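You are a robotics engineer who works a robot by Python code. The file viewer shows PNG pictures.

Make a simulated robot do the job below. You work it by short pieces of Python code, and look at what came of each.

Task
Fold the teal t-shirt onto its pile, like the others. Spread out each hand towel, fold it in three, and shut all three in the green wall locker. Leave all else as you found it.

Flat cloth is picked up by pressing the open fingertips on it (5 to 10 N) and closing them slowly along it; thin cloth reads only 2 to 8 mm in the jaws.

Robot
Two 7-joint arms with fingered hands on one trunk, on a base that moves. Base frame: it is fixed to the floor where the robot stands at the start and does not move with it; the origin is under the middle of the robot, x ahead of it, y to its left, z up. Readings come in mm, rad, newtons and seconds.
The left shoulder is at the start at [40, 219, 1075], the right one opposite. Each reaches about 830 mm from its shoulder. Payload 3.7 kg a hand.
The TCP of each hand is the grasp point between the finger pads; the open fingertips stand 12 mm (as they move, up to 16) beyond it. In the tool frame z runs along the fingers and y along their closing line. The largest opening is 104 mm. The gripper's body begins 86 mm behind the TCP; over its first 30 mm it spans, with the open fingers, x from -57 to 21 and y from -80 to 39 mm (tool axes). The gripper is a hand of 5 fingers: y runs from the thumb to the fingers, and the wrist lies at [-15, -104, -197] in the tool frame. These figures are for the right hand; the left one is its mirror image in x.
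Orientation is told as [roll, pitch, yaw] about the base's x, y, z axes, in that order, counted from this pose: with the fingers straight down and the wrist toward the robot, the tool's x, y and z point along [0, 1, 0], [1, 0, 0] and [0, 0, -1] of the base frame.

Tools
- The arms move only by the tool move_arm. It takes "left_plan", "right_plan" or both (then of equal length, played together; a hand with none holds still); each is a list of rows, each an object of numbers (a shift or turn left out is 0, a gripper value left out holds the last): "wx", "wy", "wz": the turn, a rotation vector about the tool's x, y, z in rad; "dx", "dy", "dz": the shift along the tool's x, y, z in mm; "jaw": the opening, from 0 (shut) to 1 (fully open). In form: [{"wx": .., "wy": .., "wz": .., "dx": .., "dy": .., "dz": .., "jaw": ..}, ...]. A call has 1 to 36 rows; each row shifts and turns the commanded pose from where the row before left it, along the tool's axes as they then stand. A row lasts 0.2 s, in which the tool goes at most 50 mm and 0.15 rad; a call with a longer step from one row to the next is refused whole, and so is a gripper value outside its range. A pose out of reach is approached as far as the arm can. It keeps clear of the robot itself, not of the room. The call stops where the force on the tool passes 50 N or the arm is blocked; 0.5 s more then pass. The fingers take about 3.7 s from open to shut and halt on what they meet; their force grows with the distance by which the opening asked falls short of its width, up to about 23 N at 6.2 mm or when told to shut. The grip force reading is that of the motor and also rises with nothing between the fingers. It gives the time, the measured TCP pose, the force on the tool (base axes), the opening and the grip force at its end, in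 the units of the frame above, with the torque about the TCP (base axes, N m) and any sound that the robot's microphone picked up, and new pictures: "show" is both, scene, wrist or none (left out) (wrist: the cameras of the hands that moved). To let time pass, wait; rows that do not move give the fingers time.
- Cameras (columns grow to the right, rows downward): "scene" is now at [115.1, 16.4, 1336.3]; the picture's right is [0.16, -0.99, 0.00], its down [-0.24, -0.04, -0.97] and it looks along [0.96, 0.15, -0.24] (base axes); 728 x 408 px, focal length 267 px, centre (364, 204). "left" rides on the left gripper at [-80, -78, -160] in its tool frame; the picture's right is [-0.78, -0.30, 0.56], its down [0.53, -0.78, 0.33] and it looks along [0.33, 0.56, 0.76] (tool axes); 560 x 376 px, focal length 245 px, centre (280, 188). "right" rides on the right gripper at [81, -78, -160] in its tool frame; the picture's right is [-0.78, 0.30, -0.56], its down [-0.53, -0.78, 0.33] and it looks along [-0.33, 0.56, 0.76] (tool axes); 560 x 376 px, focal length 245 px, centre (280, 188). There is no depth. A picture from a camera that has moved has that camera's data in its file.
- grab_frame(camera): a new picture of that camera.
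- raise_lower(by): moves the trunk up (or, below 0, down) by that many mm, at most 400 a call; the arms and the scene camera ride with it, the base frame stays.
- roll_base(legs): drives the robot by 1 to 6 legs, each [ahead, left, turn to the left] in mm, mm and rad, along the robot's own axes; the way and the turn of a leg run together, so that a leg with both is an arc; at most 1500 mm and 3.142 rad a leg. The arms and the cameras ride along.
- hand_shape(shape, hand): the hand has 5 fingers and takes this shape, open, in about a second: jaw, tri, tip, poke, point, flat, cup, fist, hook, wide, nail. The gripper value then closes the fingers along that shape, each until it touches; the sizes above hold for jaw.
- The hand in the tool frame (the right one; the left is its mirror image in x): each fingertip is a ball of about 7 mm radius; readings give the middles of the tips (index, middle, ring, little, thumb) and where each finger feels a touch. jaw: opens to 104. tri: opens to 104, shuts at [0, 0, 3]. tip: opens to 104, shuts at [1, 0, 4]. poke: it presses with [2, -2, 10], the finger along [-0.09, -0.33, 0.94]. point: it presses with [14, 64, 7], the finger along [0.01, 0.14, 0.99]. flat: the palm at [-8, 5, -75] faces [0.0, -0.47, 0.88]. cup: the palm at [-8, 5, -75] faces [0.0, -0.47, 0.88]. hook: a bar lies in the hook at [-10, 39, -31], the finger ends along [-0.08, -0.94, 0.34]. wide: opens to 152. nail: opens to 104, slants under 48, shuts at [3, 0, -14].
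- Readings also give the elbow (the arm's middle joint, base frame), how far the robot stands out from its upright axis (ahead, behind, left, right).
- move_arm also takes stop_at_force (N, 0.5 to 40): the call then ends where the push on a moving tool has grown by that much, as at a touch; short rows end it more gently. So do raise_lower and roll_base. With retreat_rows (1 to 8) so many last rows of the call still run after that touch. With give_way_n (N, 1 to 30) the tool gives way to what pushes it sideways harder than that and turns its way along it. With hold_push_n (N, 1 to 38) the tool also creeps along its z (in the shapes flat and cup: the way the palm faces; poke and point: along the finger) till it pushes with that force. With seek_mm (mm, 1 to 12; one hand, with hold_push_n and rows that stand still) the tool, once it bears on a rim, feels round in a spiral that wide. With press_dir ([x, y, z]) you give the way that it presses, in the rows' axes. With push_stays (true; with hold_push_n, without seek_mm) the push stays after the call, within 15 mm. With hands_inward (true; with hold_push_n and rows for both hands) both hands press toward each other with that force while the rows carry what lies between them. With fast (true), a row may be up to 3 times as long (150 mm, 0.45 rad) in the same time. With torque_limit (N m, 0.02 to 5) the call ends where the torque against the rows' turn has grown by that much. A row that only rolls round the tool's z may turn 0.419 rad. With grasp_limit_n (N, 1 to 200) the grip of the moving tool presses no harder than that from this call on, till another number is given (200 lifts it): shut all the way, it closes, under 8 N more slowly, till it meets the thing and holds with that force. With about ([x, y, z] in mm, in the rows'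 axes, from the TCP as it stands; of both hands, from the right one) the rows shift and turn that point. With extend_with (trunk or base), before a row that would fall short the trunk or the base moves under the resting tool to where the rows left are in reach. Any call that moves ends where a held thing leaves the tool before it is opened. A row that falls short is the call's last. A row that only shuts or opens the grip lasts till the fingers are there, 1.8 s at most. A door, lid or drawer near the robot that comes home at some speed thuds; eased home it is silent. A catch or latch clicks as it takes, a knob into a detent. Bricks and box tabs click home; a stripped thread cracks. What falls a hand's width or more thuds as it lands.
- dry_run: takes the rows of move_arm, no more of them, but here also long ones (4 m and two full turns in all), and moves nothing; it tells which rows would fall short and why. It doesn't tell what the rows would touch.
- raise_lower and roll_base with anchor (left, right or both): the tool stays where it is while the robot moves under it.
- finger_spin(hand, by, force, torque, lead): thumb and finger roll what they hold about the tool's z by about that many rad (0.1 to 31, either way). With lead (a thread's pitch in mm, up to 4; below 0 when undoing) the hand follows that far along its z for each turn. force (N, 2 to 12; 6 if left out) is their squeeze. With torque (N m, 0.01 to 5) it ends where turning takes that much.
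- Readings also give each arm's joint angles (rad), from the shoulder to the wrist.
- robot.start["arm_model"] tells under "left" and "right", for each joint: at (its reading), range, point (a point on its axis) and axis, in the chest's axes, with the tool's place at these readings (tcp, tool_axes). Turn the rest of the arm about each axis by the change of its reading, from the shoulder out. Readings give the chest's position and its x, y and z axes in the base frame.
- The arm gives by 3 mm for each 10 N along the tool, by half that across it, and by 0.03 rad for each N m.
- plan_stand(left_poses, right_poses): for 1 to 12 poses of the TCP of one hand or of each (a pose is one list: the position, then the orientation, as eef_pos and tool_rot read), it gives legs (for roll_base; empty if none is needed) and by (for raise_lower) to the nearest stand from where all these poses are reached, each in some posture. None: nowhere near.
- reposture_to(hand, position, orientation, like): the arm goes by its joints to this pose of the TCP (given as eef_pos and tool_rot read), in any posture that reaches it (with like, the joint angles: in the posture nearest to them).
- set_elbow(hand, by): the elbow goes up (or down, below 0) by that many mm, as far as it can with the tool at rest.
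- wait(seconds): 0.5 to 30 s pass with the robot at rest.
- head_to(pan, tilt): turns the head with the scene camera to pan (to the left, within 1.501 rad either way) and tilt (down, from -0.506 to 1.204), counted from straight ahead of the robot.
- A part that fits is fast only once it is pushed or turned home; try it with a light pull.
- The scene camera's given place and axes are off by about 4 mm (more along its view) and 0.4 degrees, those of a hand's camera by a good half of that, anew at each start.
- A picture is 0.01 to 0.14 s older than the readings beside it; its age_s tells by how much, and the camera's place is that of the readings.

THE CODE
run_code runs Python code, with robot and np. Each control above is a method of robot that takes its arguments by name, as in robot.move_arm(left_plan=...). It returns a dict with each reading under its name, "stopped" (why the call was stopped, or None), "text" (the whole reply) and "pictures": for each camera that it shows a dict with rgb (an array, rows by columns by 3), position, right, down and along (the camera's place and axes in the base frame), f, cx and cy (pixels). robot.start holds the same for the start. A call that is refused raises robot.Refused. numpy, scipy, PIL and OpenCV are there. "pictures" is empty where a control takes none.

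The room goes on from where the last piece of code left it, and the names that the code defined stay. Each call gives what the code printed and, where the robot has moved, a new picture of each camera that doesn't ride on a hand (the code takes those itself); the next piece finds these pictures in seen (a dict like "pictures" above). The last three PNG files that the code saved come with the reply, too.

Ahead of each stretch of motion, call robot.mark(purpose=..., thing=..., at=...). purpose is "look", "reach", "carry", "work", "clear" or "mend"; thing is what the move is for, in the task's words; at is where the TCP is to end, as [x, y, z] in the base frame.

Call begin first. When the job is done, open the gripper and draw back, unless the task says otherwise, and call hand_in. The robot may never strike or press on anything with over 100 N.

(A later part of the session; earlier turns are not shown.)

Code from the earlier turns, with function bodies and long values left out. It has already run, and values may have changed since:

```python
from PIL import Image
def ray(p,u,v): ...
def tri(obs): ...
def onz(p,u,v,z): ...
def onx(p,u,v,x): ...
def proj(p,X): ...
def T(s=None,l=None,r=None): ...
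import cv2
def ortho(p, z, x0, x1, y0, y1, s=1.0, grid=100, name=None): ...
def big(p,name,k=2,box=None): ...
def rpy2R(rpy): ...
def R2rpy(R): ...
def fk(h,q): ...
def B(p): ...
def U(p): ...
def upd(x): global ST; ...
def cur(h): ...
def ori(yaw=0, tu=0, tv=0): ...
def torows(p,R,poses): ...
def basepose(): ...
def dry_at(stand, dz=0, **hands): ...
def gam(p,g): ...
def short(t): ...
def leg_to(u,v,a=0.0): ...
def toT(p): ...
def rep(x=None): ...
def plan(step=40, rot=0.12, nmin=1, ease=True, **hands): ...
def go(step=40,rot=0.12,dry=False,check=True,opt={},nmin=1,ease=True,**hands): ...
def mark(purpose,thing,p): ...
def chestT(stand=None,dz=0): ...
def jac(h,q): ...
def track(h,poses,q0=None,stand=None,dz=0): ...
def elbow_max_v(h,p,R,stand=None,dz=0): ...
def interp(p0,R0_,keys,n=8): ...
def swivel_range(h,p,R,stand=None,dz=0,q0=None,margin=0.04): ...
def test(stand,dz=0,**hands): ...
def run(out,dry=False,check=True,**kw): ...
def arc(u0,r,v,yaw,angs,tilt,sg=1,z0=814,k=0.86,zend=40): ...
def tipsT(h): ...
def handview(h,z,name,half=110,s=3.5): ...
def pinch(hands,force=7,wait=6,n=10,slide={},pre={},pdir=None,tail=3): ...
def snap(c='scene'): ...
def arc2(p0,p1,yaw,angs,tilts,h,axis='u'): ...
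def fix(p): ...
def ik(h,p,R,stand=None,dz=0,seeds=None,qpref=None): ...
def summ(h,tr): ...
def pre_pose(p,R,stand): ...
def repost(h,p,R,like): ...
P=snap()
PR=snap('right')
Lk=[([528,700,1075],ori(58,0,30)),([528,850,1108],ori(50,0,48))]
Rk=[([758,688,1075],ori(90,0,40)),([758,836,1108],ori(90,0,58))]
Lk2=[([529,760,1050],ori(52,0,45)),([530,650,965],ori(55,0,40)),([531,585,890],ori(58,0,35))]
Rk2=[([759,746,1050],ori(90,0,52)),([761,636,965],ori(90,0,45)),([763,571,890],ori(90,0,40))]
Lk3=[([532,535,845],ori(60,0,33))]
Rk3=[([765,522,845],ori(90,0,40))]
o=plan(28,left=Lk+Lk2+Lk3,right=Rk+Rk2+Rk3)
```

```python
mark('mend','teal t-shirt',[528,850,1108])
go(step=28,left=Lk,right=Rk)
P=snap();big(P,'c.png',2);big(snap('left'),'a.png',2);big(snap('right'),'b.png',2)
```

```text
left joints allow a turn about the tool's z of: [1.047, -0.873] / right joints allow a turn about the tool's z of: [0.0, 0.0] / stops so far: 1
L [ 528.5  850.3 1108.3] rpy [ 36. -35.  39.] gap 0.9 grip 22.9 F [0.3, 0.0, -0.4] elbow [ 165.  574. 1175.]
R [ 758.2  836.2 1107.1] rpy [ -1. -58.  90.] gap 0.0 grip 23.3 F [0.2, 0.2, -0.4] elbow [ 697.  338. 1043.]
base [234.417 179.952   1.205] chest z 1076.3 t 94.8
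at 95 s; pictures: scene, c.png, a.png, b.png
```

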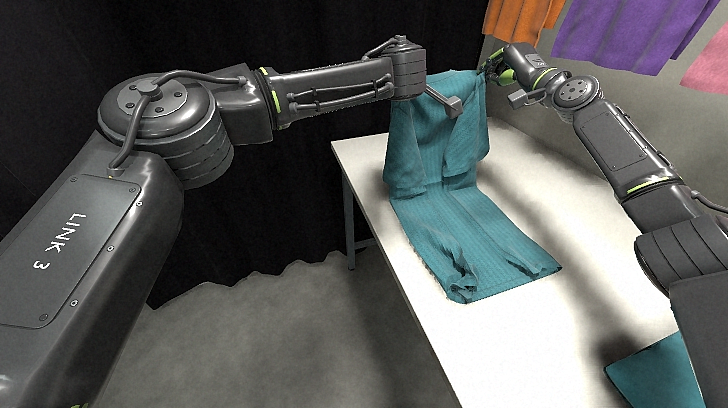

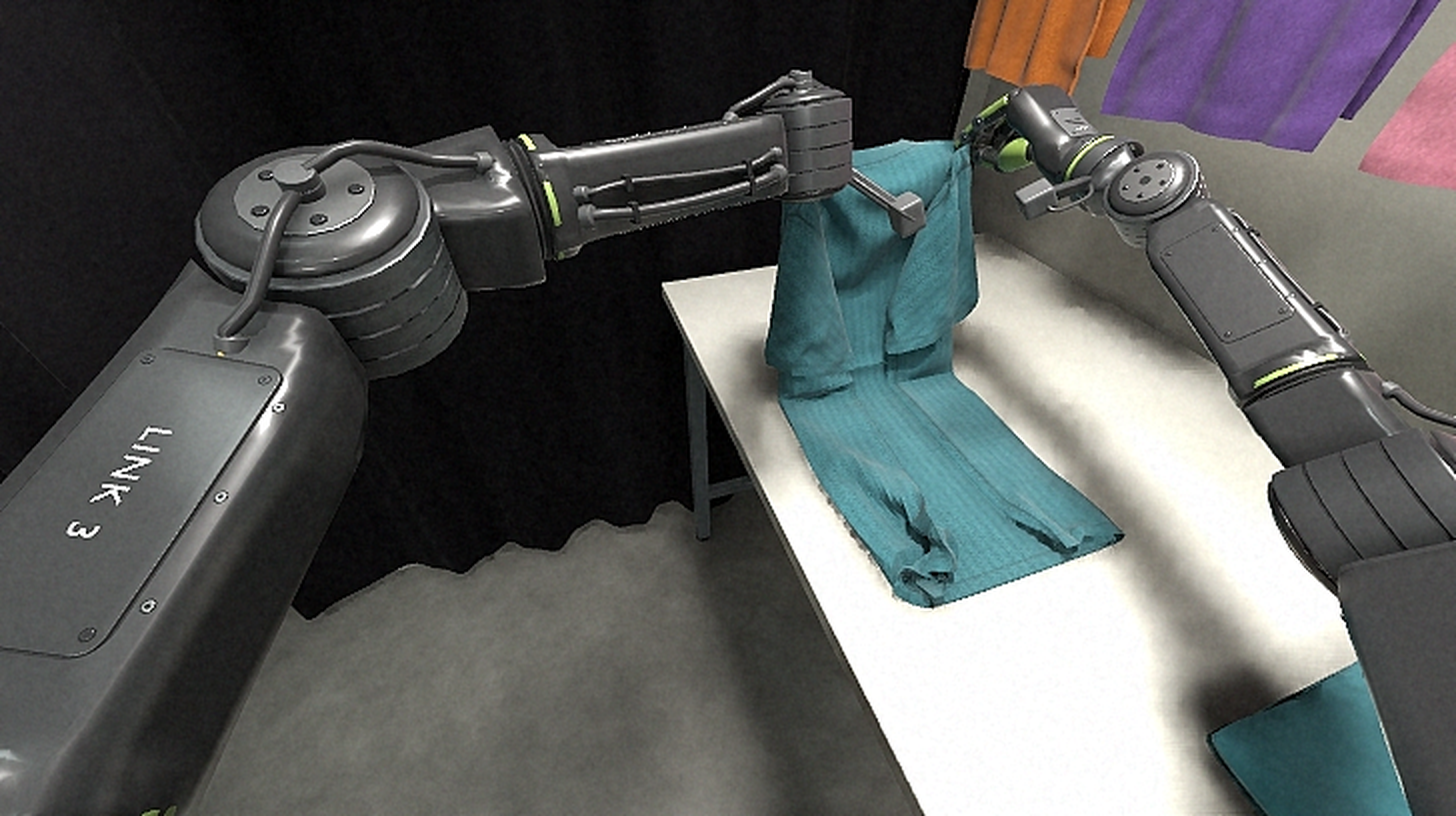

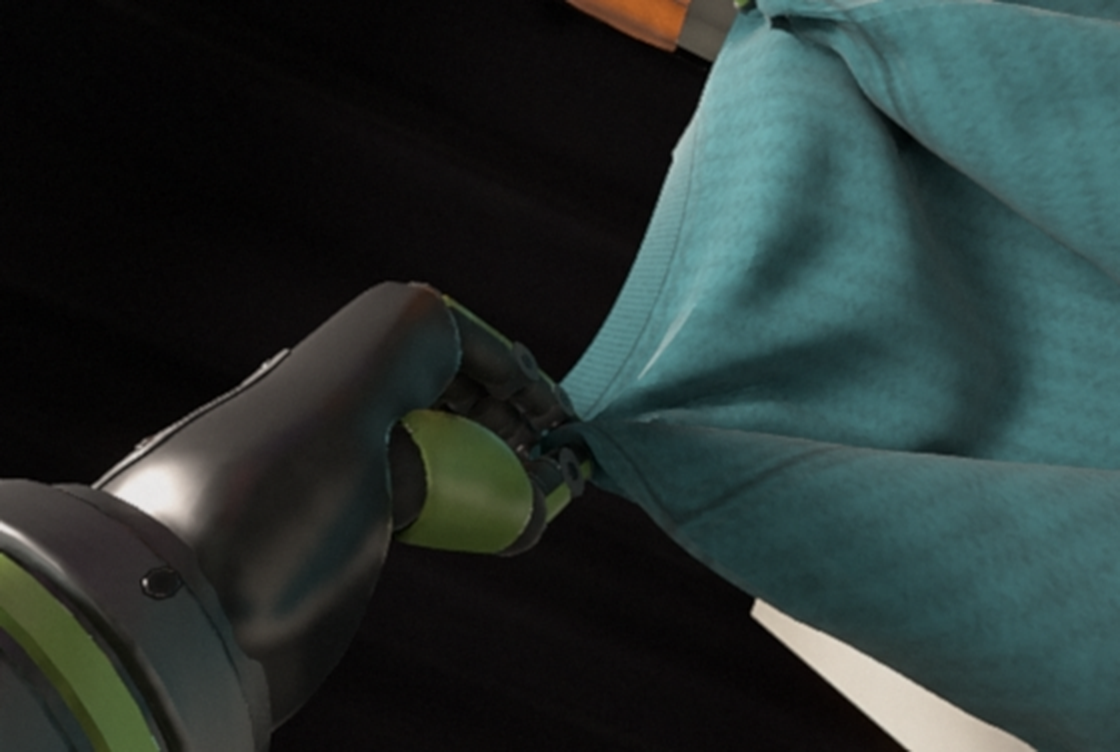

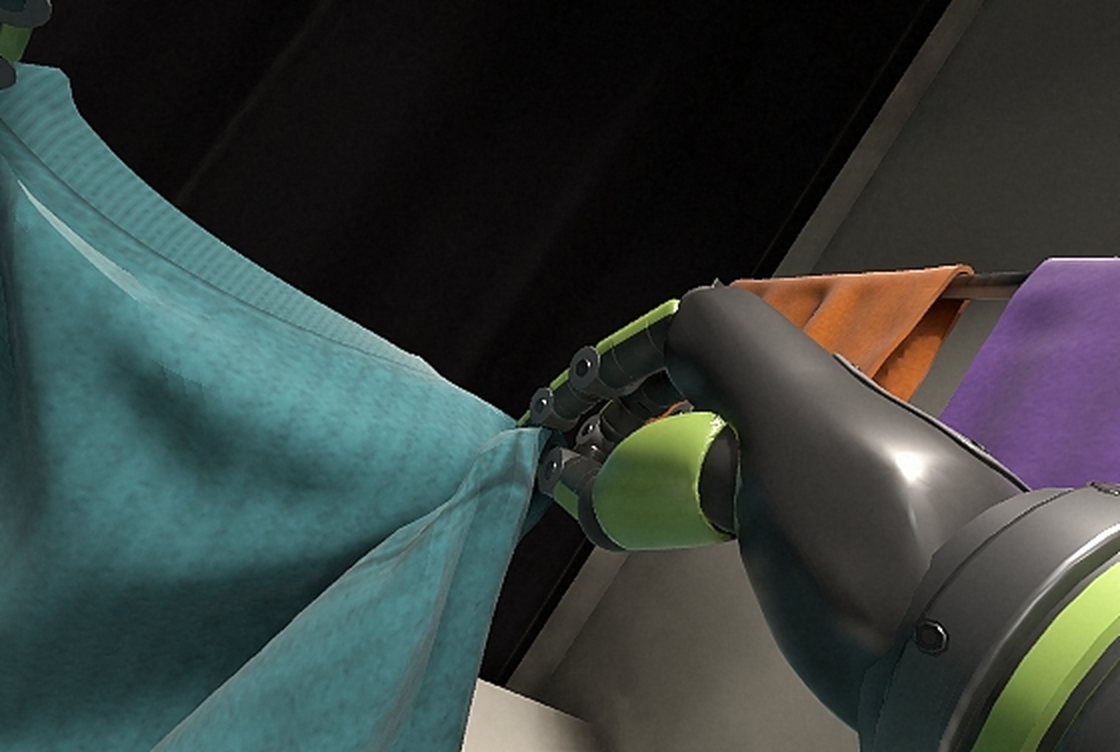

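```python
print('bend',onz(P,780/2,400/2,806).round(),onz(P,952/2,372/2,806).round())
mark('work','teal t-shirt',[532,535,845])
go(step=28,left=Lk2,right=Rk2)
P=snap();big(P,'c.png',2);PR=snap('right');PL=snap('left');ortho(PR,812,420,900,400,950,2,grid=50,name='a.png');ortho(PL,812,420,900,400,950,2,grid=50,name='b.png')
```

```text
bend [521. 810. 806.] [792. 788. 806.]
    left joints allow a turn about the tool's z of: [2.793, -0.349] / right joints allow a turn about the tool's z of: [0.0, 0.0] / stops so far: 1
L [530.4 584.1 890. ] rpy [ 20. -29.  52.] gap 0.9 grip 22.7 F [0.5, 0.1, 0.0] elbow [ 211.  562. 1015.]
R [763.3 572.1 889.7] rpy [  0. -40.  90.] gap 0.0 grip 22.7 F [-0.5, 0.4, -0.1] elbow [ 762.   79. 1039.]
base [234.417 179.952   1.205] chest z 1075.9 t 99.2
at 100 s; pictures: scene, c.png, a.png, b.png
```

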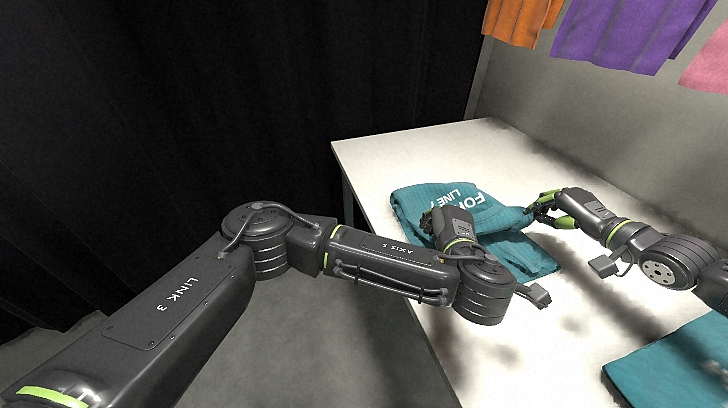

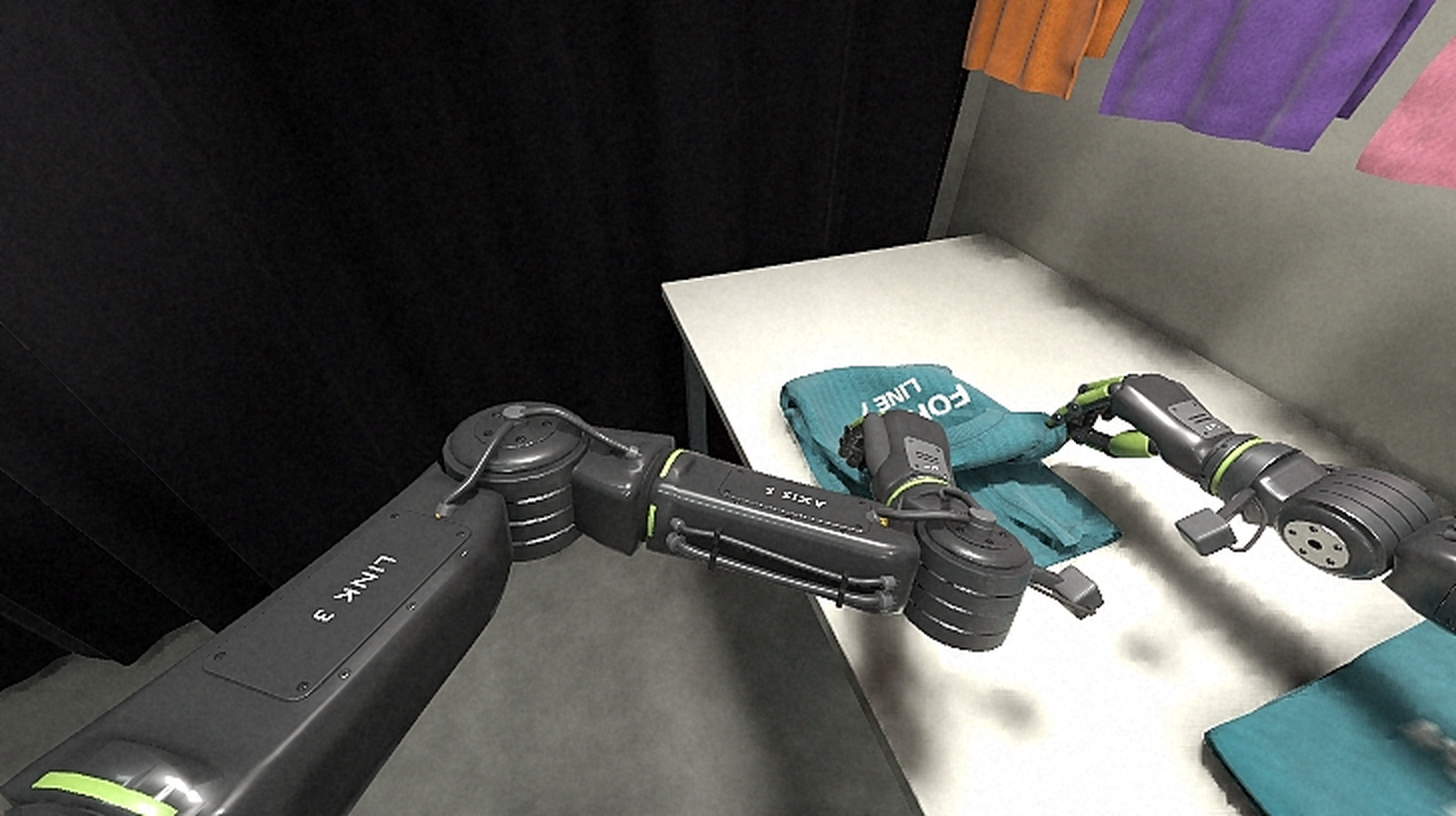

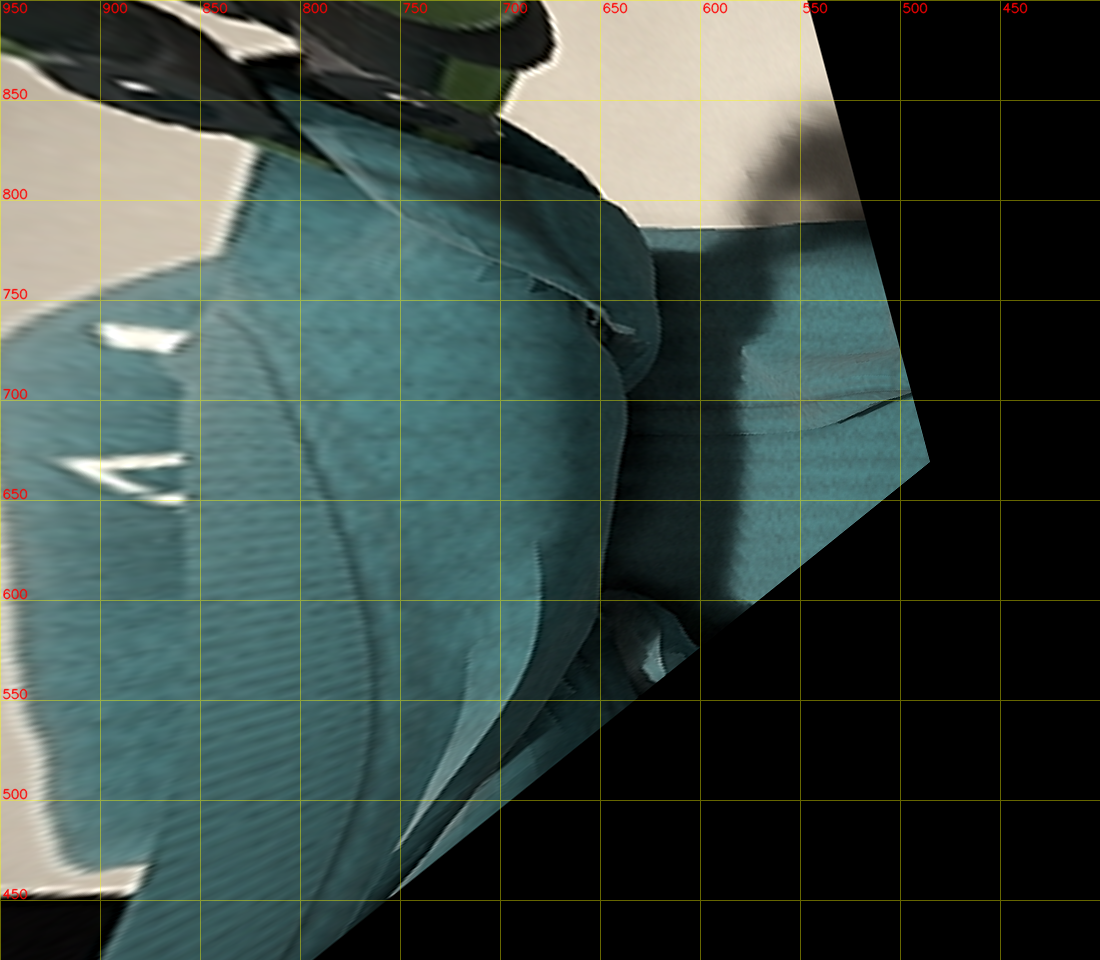

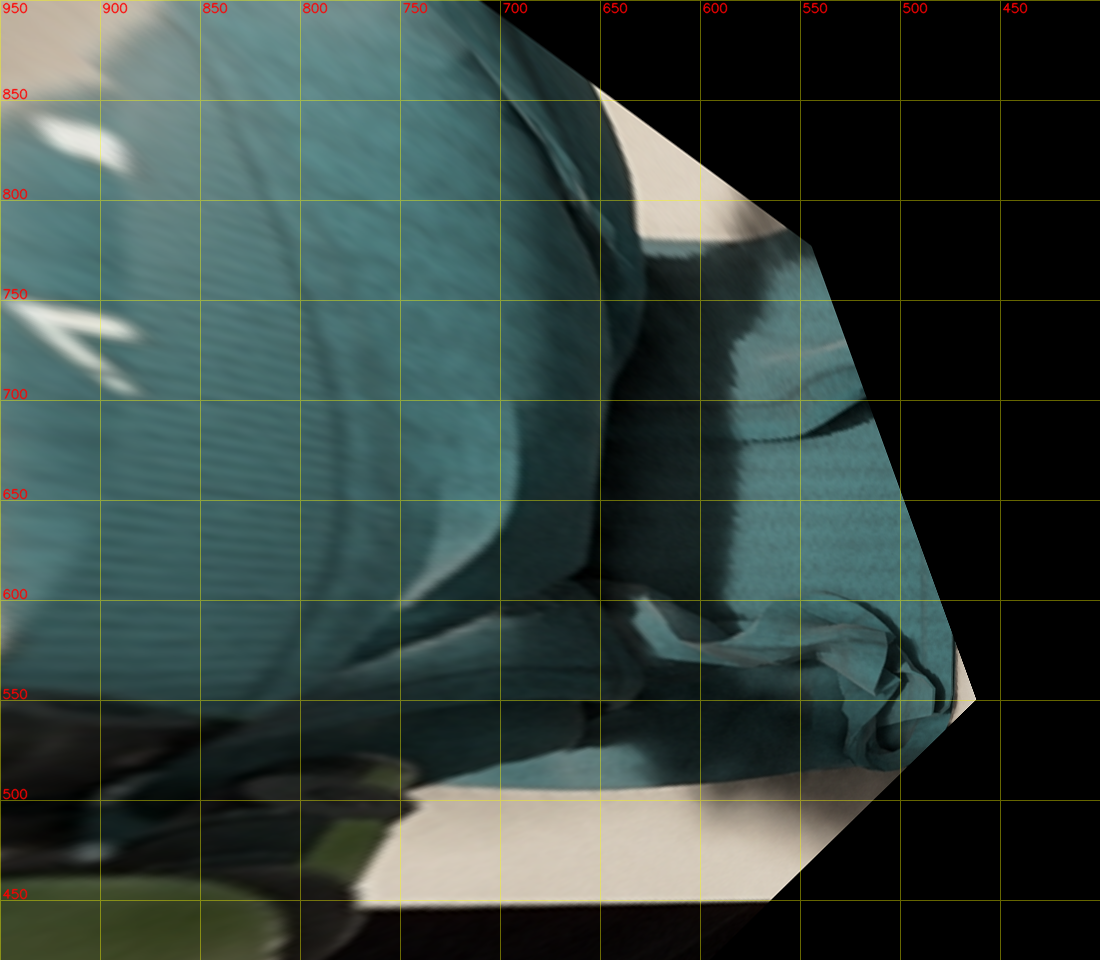

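```python
Lk3=[([533,535,858],ori(57,0,37)),([535,503,842],ori(56,0,38))];Rk3=[([767,525,856],ori(90,0,42)),([770,494,838],ori(90,0,43))]
go(step=20,left=Lk3,right=Rk3)
P=snap();big(P,'c.png',4,(360,150,660,340));big(snap('left'),'a.png',2);big(snap('right'),'b.png',2)
```

```text
left joints allow a turn about the tool's z of: [2.618, -0.175] / right joints allow a turn about the tool's z of: [0.0, 0.0] / stops so far: 1
L [535.1 503.2 841.7] rpy [ 23. -30.  50.] gap 0.9 grip 22.5 F [0.7, 0.3, 0.1] elbow [234. 504. 925.]
R [769.9 492.8 837.7] rpy [  0. -43.  89.] gap 0.0 grip 22.6 F [-0.6, 1.0, 0.2] elbow [ 754.   39. 1075.]
base [234.421 180.052   1.205] chest z 1075.7 t 102.0
at 102 s; pictures: scene, c.png, a.png, b.png
```

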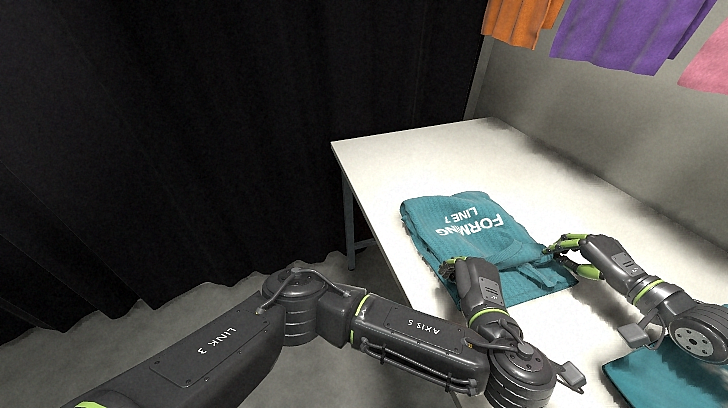

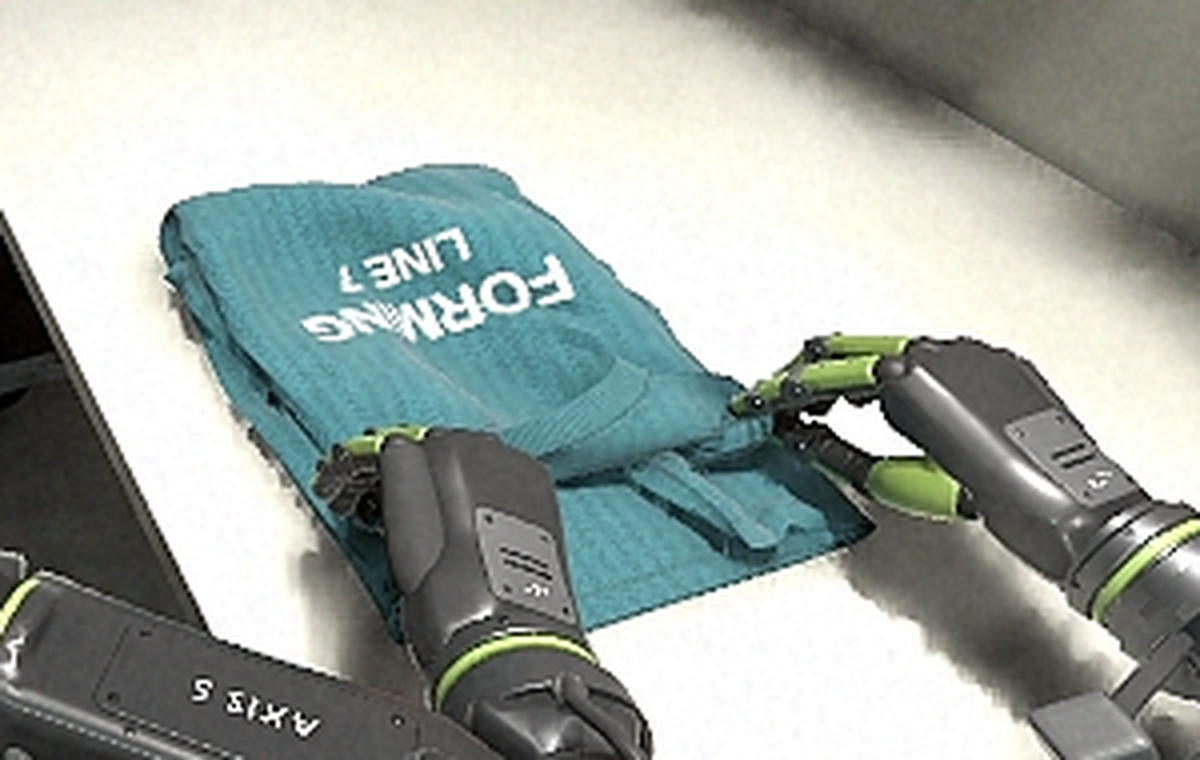

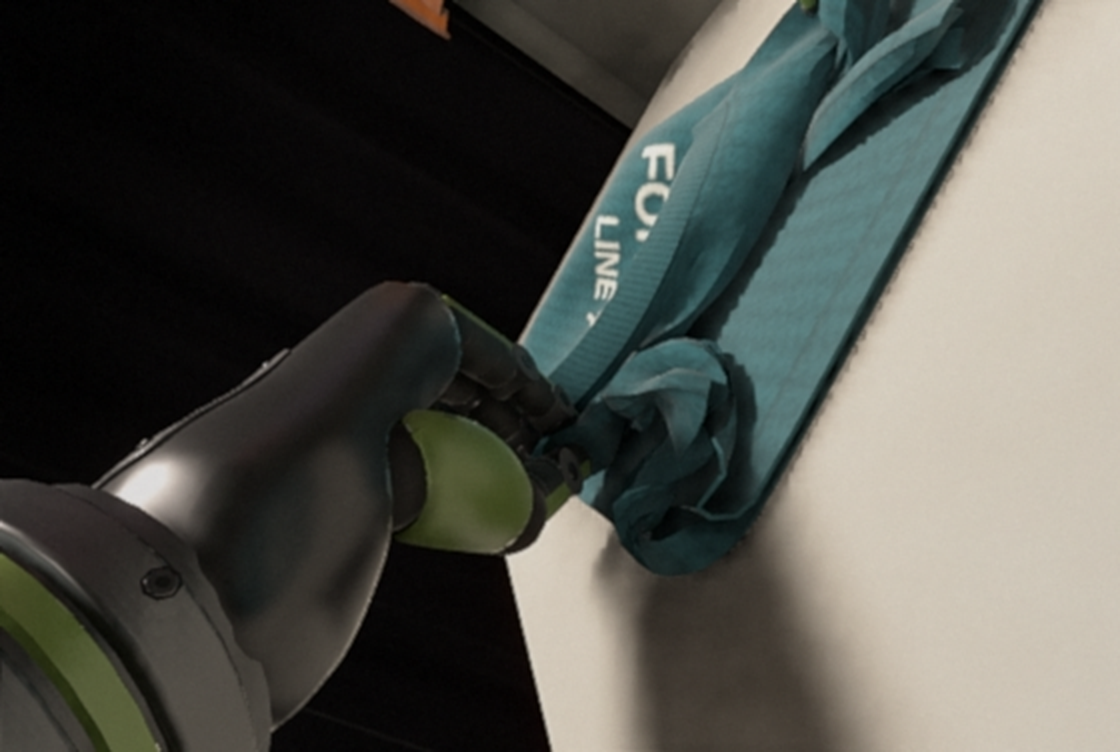

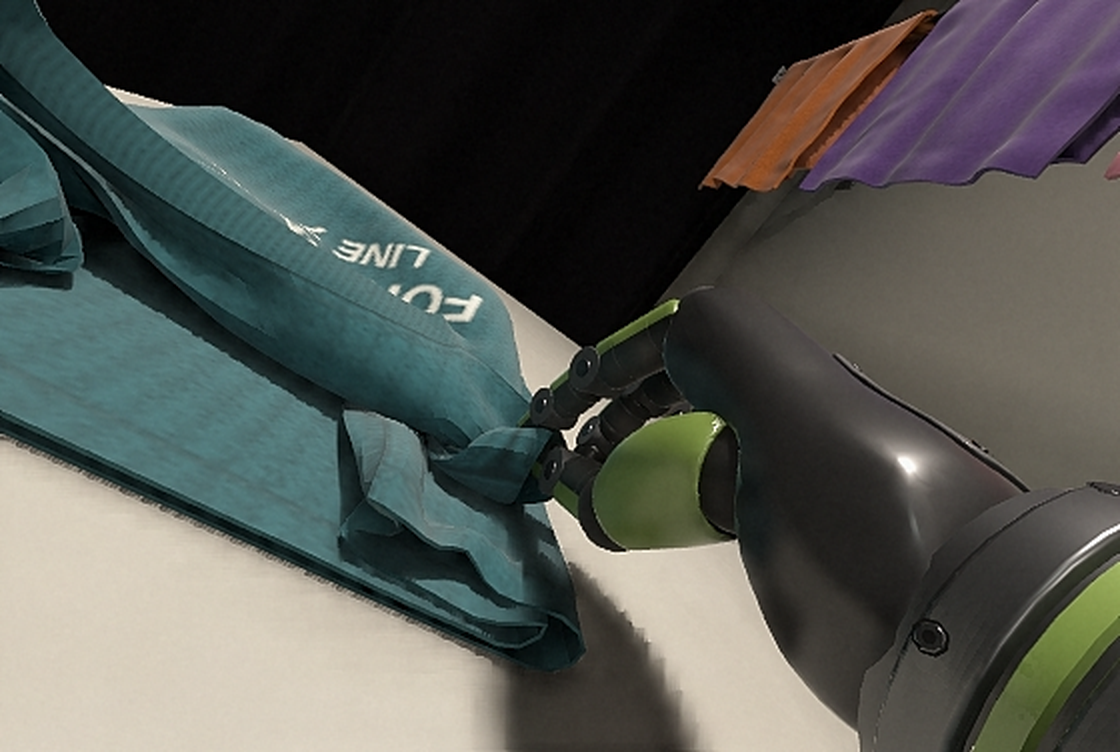

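```python
P=snap();PL=snap('left');PR=snap('right')
print('neck far',tri([(P,520,242),(PL,730/2,97/2)]),tri([(P,520,242),(PR,437/2,328/2)]))
print('fold near',onz(P,401,204,822).round(),'fold far',onz(P,483,192,825).round())
print('hem far',tri([(P,578,282),(PR,583/2,655/2)]))
print('F top-left',tri([(P,360+573/4,150+298/4),(PR,482/2,297/2)]))
print('L of LINE',tri([(P,360+458/4,150+230/4),(PR,425/2,248/2),(PL,598/2,216/2)]))
print(tipsT('left').round(),tipsT('right').round())
big(PR,'a.png',4,(120,90,360,300));big(PL,'b.png',4,(230,0,470,300))
```

```text
neck far (array([720.5, 542.1, 844.7]), [1.7, 1.7]) (array([709. , 537.5, 850.5]), [2.7, 2.7])
fold near [535. 766. 822.] fold far [774. 737. 825.]
hem far (array([789.3, 436.6, 810.9]), [1.9, 1.9])
F top-left (array([717.5, 593.3, 857.4]), [6.8, 6.8])
L of LINE (array([682.6, 661.4, 857.5]), [1.2, 1.2, 1.6])
[[547. 512. 842.]
 [527. 512. 846.]
 [514. 517. 851.]
 [503. 517. 868.]
 [537. 501. 841.]] [[757. 503. 840.]
 [781. 496. 838.]
 [798. 493. 837.]
 [812. 486. 848.]
 [766. 494. 838.]]
at 102 s; pictures: a.png, b.png
```

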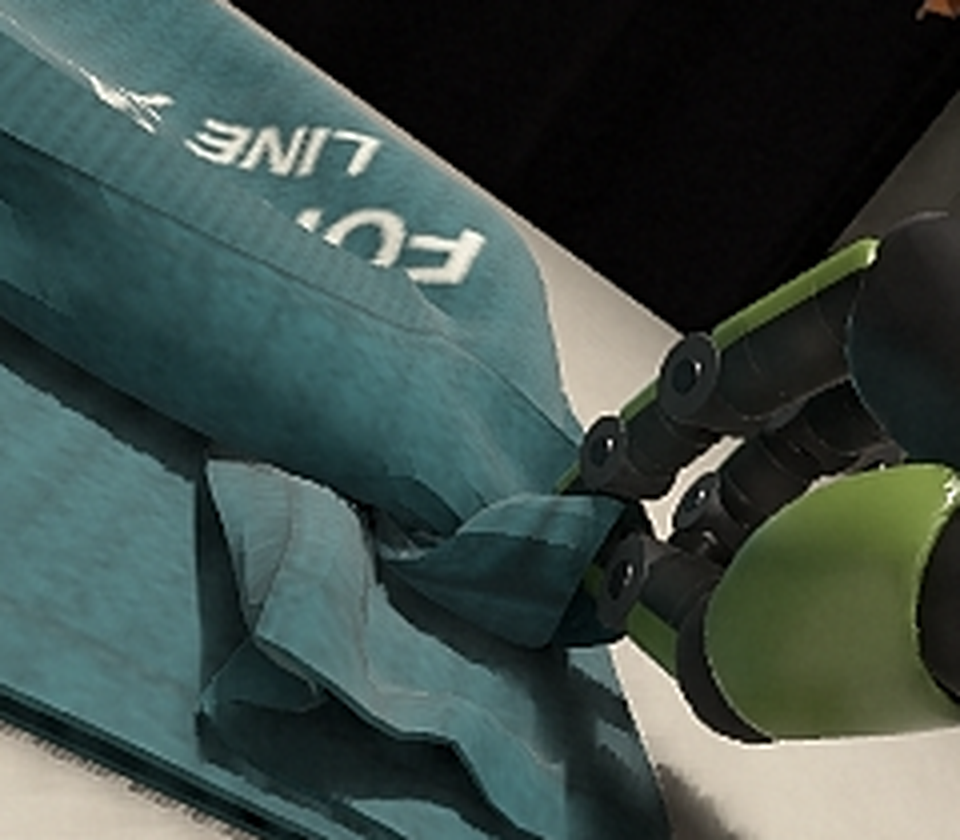

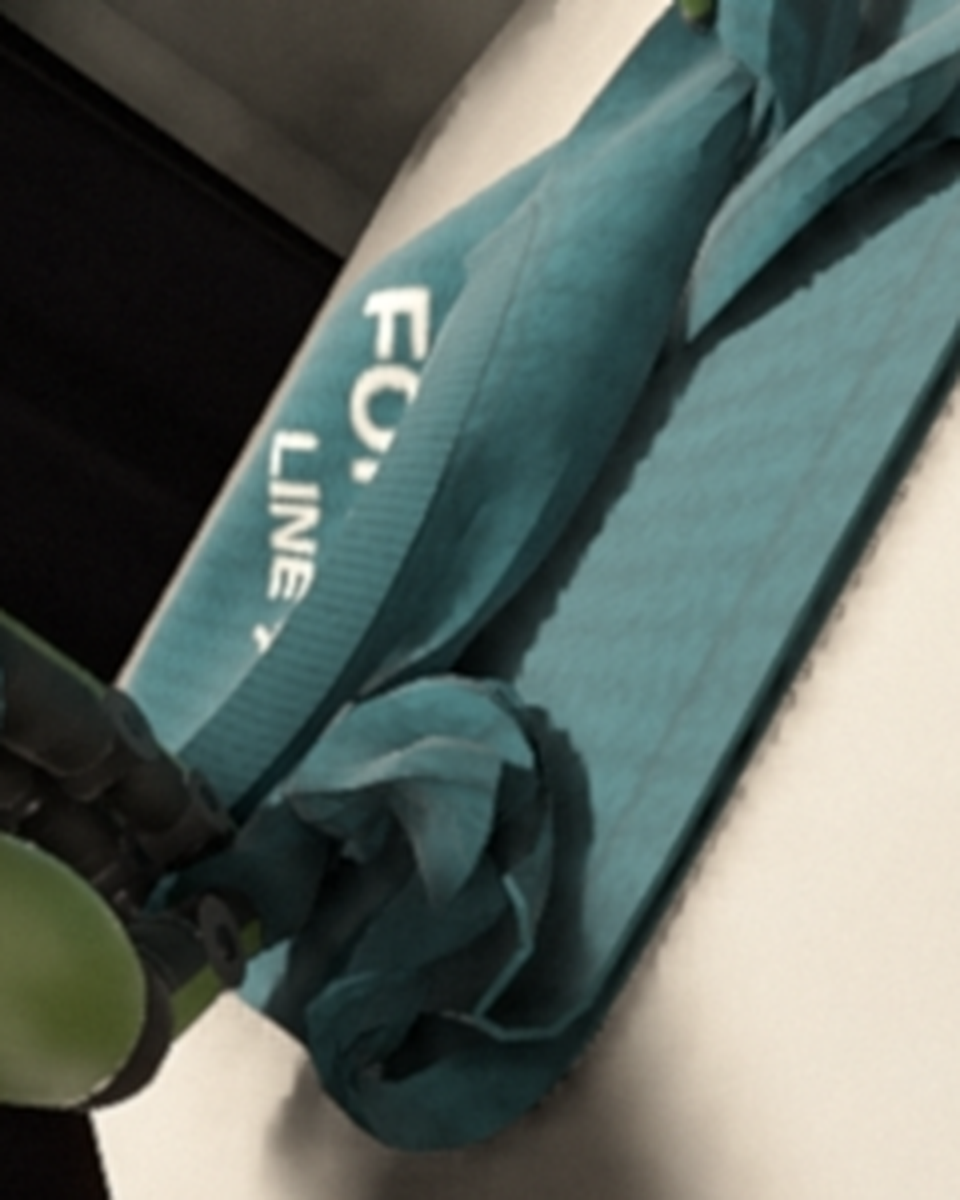

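```python
def crop(p,box,k):
    im=Image.fromarray(p['rgb']).crop(box);im=np.array(im.resize((im.width*k,im.height*k),Image.BICUBIC))
    for x in range((box[0]//10+1)*10,box[2],10):
        cv2.line(im,((x-box[0])*k,0),((x-box[0])*k,8),(255,0,0),1);cv2.putText(im,str(x),((x-box[0])*k-12,20),0,0.4,(255,0,0),1)
    for y in range((box[1]//10+1)*10,box[3],10):
        cv2.line(im,(0,(y-box[1])*k),(8,(y-box[1])*k),(255,0,0),1);cv2.putText(im,str(y),(10,(y-box[1])*k+4),0,0.4,(255,0,0),1)
    return im
Image.fromarray(crop(P,(390,180,530,270),10)).save('a.png');Image.fromarray(crop(PR,(40,35,270,190),6)).save('b.png');Image.fromarray(crop(PL,(255,40,375,200),6)).save('c.png')
print(P['position'],PL['position'],PR['position'])
```

```text
[ 271.63775191  279.84322707 1294.3       ] [559.2175477  319.93264033 900.3       ] [688.0882948  327.57073824 902.2       ]
at 102 s; pictures: a.png, b.png, c.png
```

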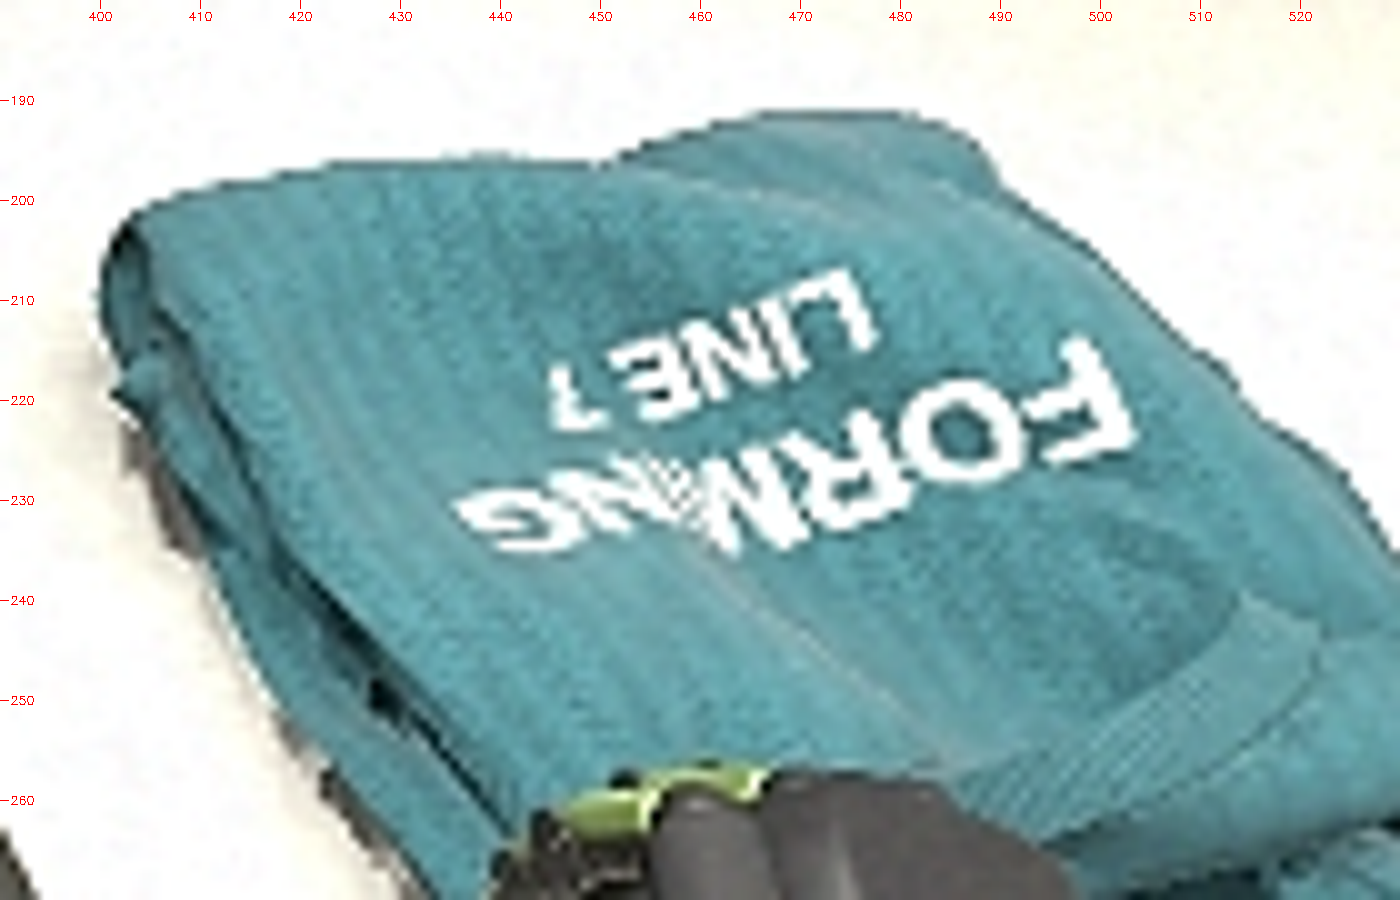

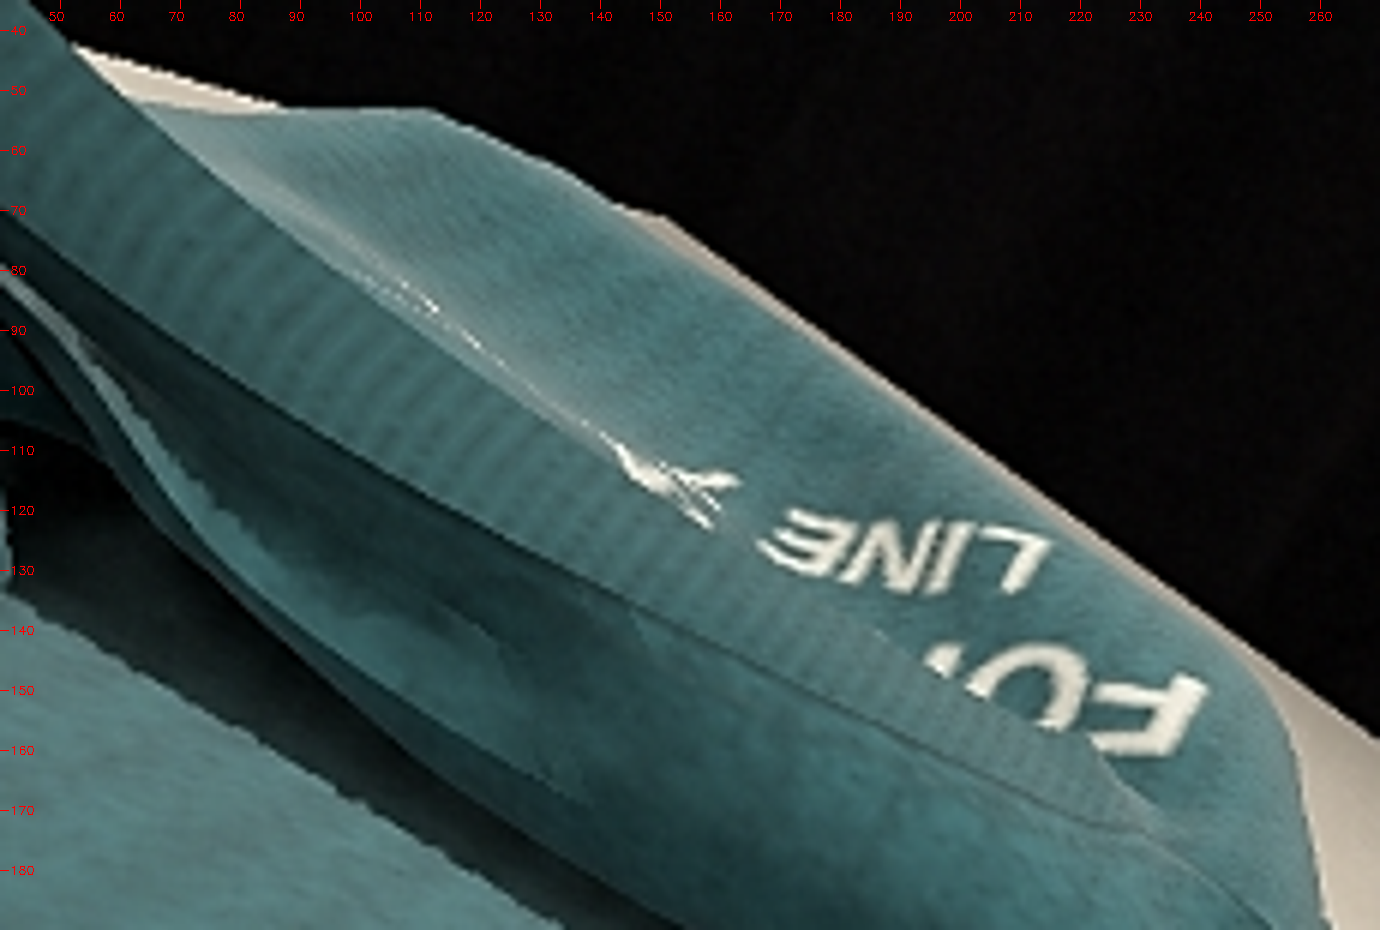

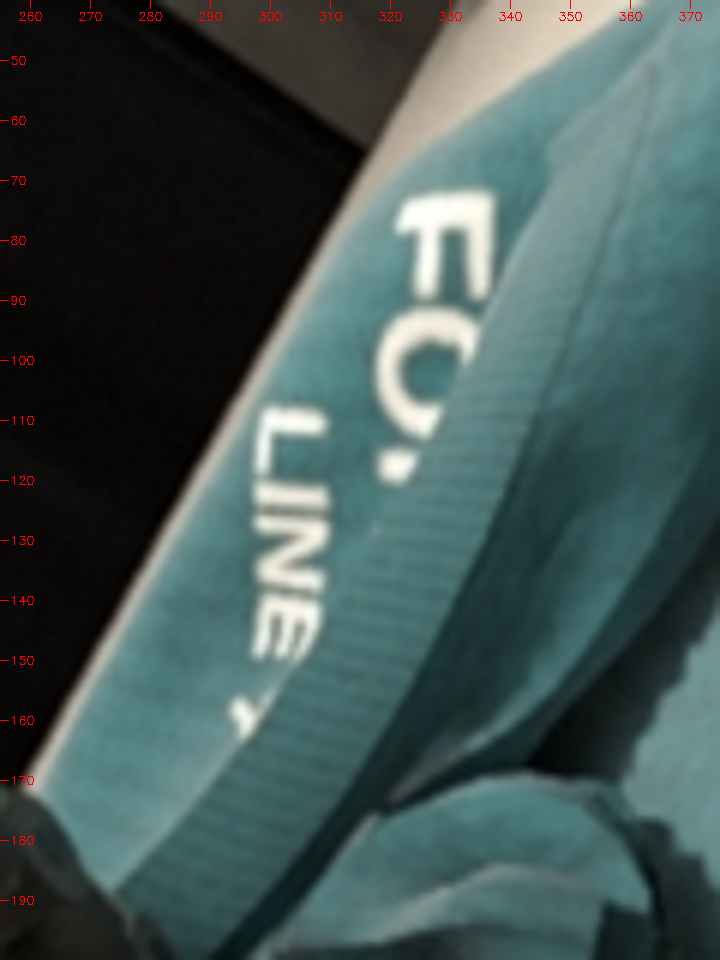

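```python
for nm,a,b,c in (('F foot',(498.5,214),(241,148.5),(323,72.5)),('F head',(503.5,224),(235,160.5),(337,72)),('L foot',(474.5,207),(215,125),(299,108)),('E foot',(451,215.5),(171.5,120),(297,149)),('7 foot',(445.5,217),(162,114.5),(293.5,158)),('neck',(514,239),(222,158),(346,66)),('fold near',(404,201),(110,53),None)):
    print(nm,tri([(P,*a),(PR,*b)]+([(PL,*c)] if c else [])))
```

```text
F foot (array([724.5, 624. , 857.3]), [2.2, 1.8, 1.2])
F head (array([723.4, 600.8, 845.9]), [1.8, 2.2, 1.9])
L foot (array([684.7, 664.1, 857.3]), [1.8, 2.1, 1.9])
E foot (array([636.3, 681.7, 827.3]), [1.9, 2.2, 2.3])
7 foot (array([622.4, 683.9, 825.1]), [2.6, 2.8, 2.4])
neck (array([706.2, 551.4, 851.1]), [1.4, 1.9, 2.5])
fold near (array([526.5, 741. , 848.6]), [5.7, 5.7])
at 102 s; pictures: none, as the robot has not moved
```

```python
mark('clear','teal t-shirt',[535,450,920])
go(step=8,nmin=7,ease=False,left=[([532,488,846],ori(56,0,25),0.35)],right=[([768,478,842],ori(90,0,28),0.35)])
go(step=22,left=[([532,440,852],ori(56,0,12)),([505,440,940],ori(50,0,5))],right=[([766,432,842],ori(90,0,12)),([745,450,930],ori(90,0,0),0.7)])
P=snap();big(P,'c.png',4,(360,150,660,340));big(snap('left'),'a.png',2);big(snap('right'),'b.png',2)
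```

```text
left joints allow a turn about the tool's z of: [2.793, 0.0] / right joints allow a turn about the tool's z of: [0.0, 0.0] / stops so far: 1
L [531.8 488.4 845.9] rpy [ 15. -21.  53.] gap 34.4 grip 0.1 F [0.0, 0.3, -0.3] elbow [229. 500. 915.]
R [767.8 478.3 841.7] rpy [ -0. -28.  90.] gap 33.4 grip 0.1 F [0.0, 0.2, -0.5] elbow [ 752.   40. 1114.]
base [234.421 180.052   1.205] chest z 1075.9 t 104.1
    left joints allow a turn about the tool's z of: [2.967, -0.873] / right joints allow a turn about the tool's z of: [0.0, -6.109] / stops so far: 1
L [504.3 440.1 940.7] rpy [ 3. -4. 50.] gap 34.4 grip 0.0 F [0.2, 0.1, -0.1] elbow [ 227.  557. 1056.]
R [744.6 449.9 929.8] rpy [-0.  0. 90.] gap 74.5 grip 0.1 F [0.1, 0.3, -0.2] elbow [ 651.  154. 1325.]
base [234.417 179.952   1.205] chest z 1076.0 t 106.1
at 106 s; pictures: scene, c.png, a.png, b.png
```

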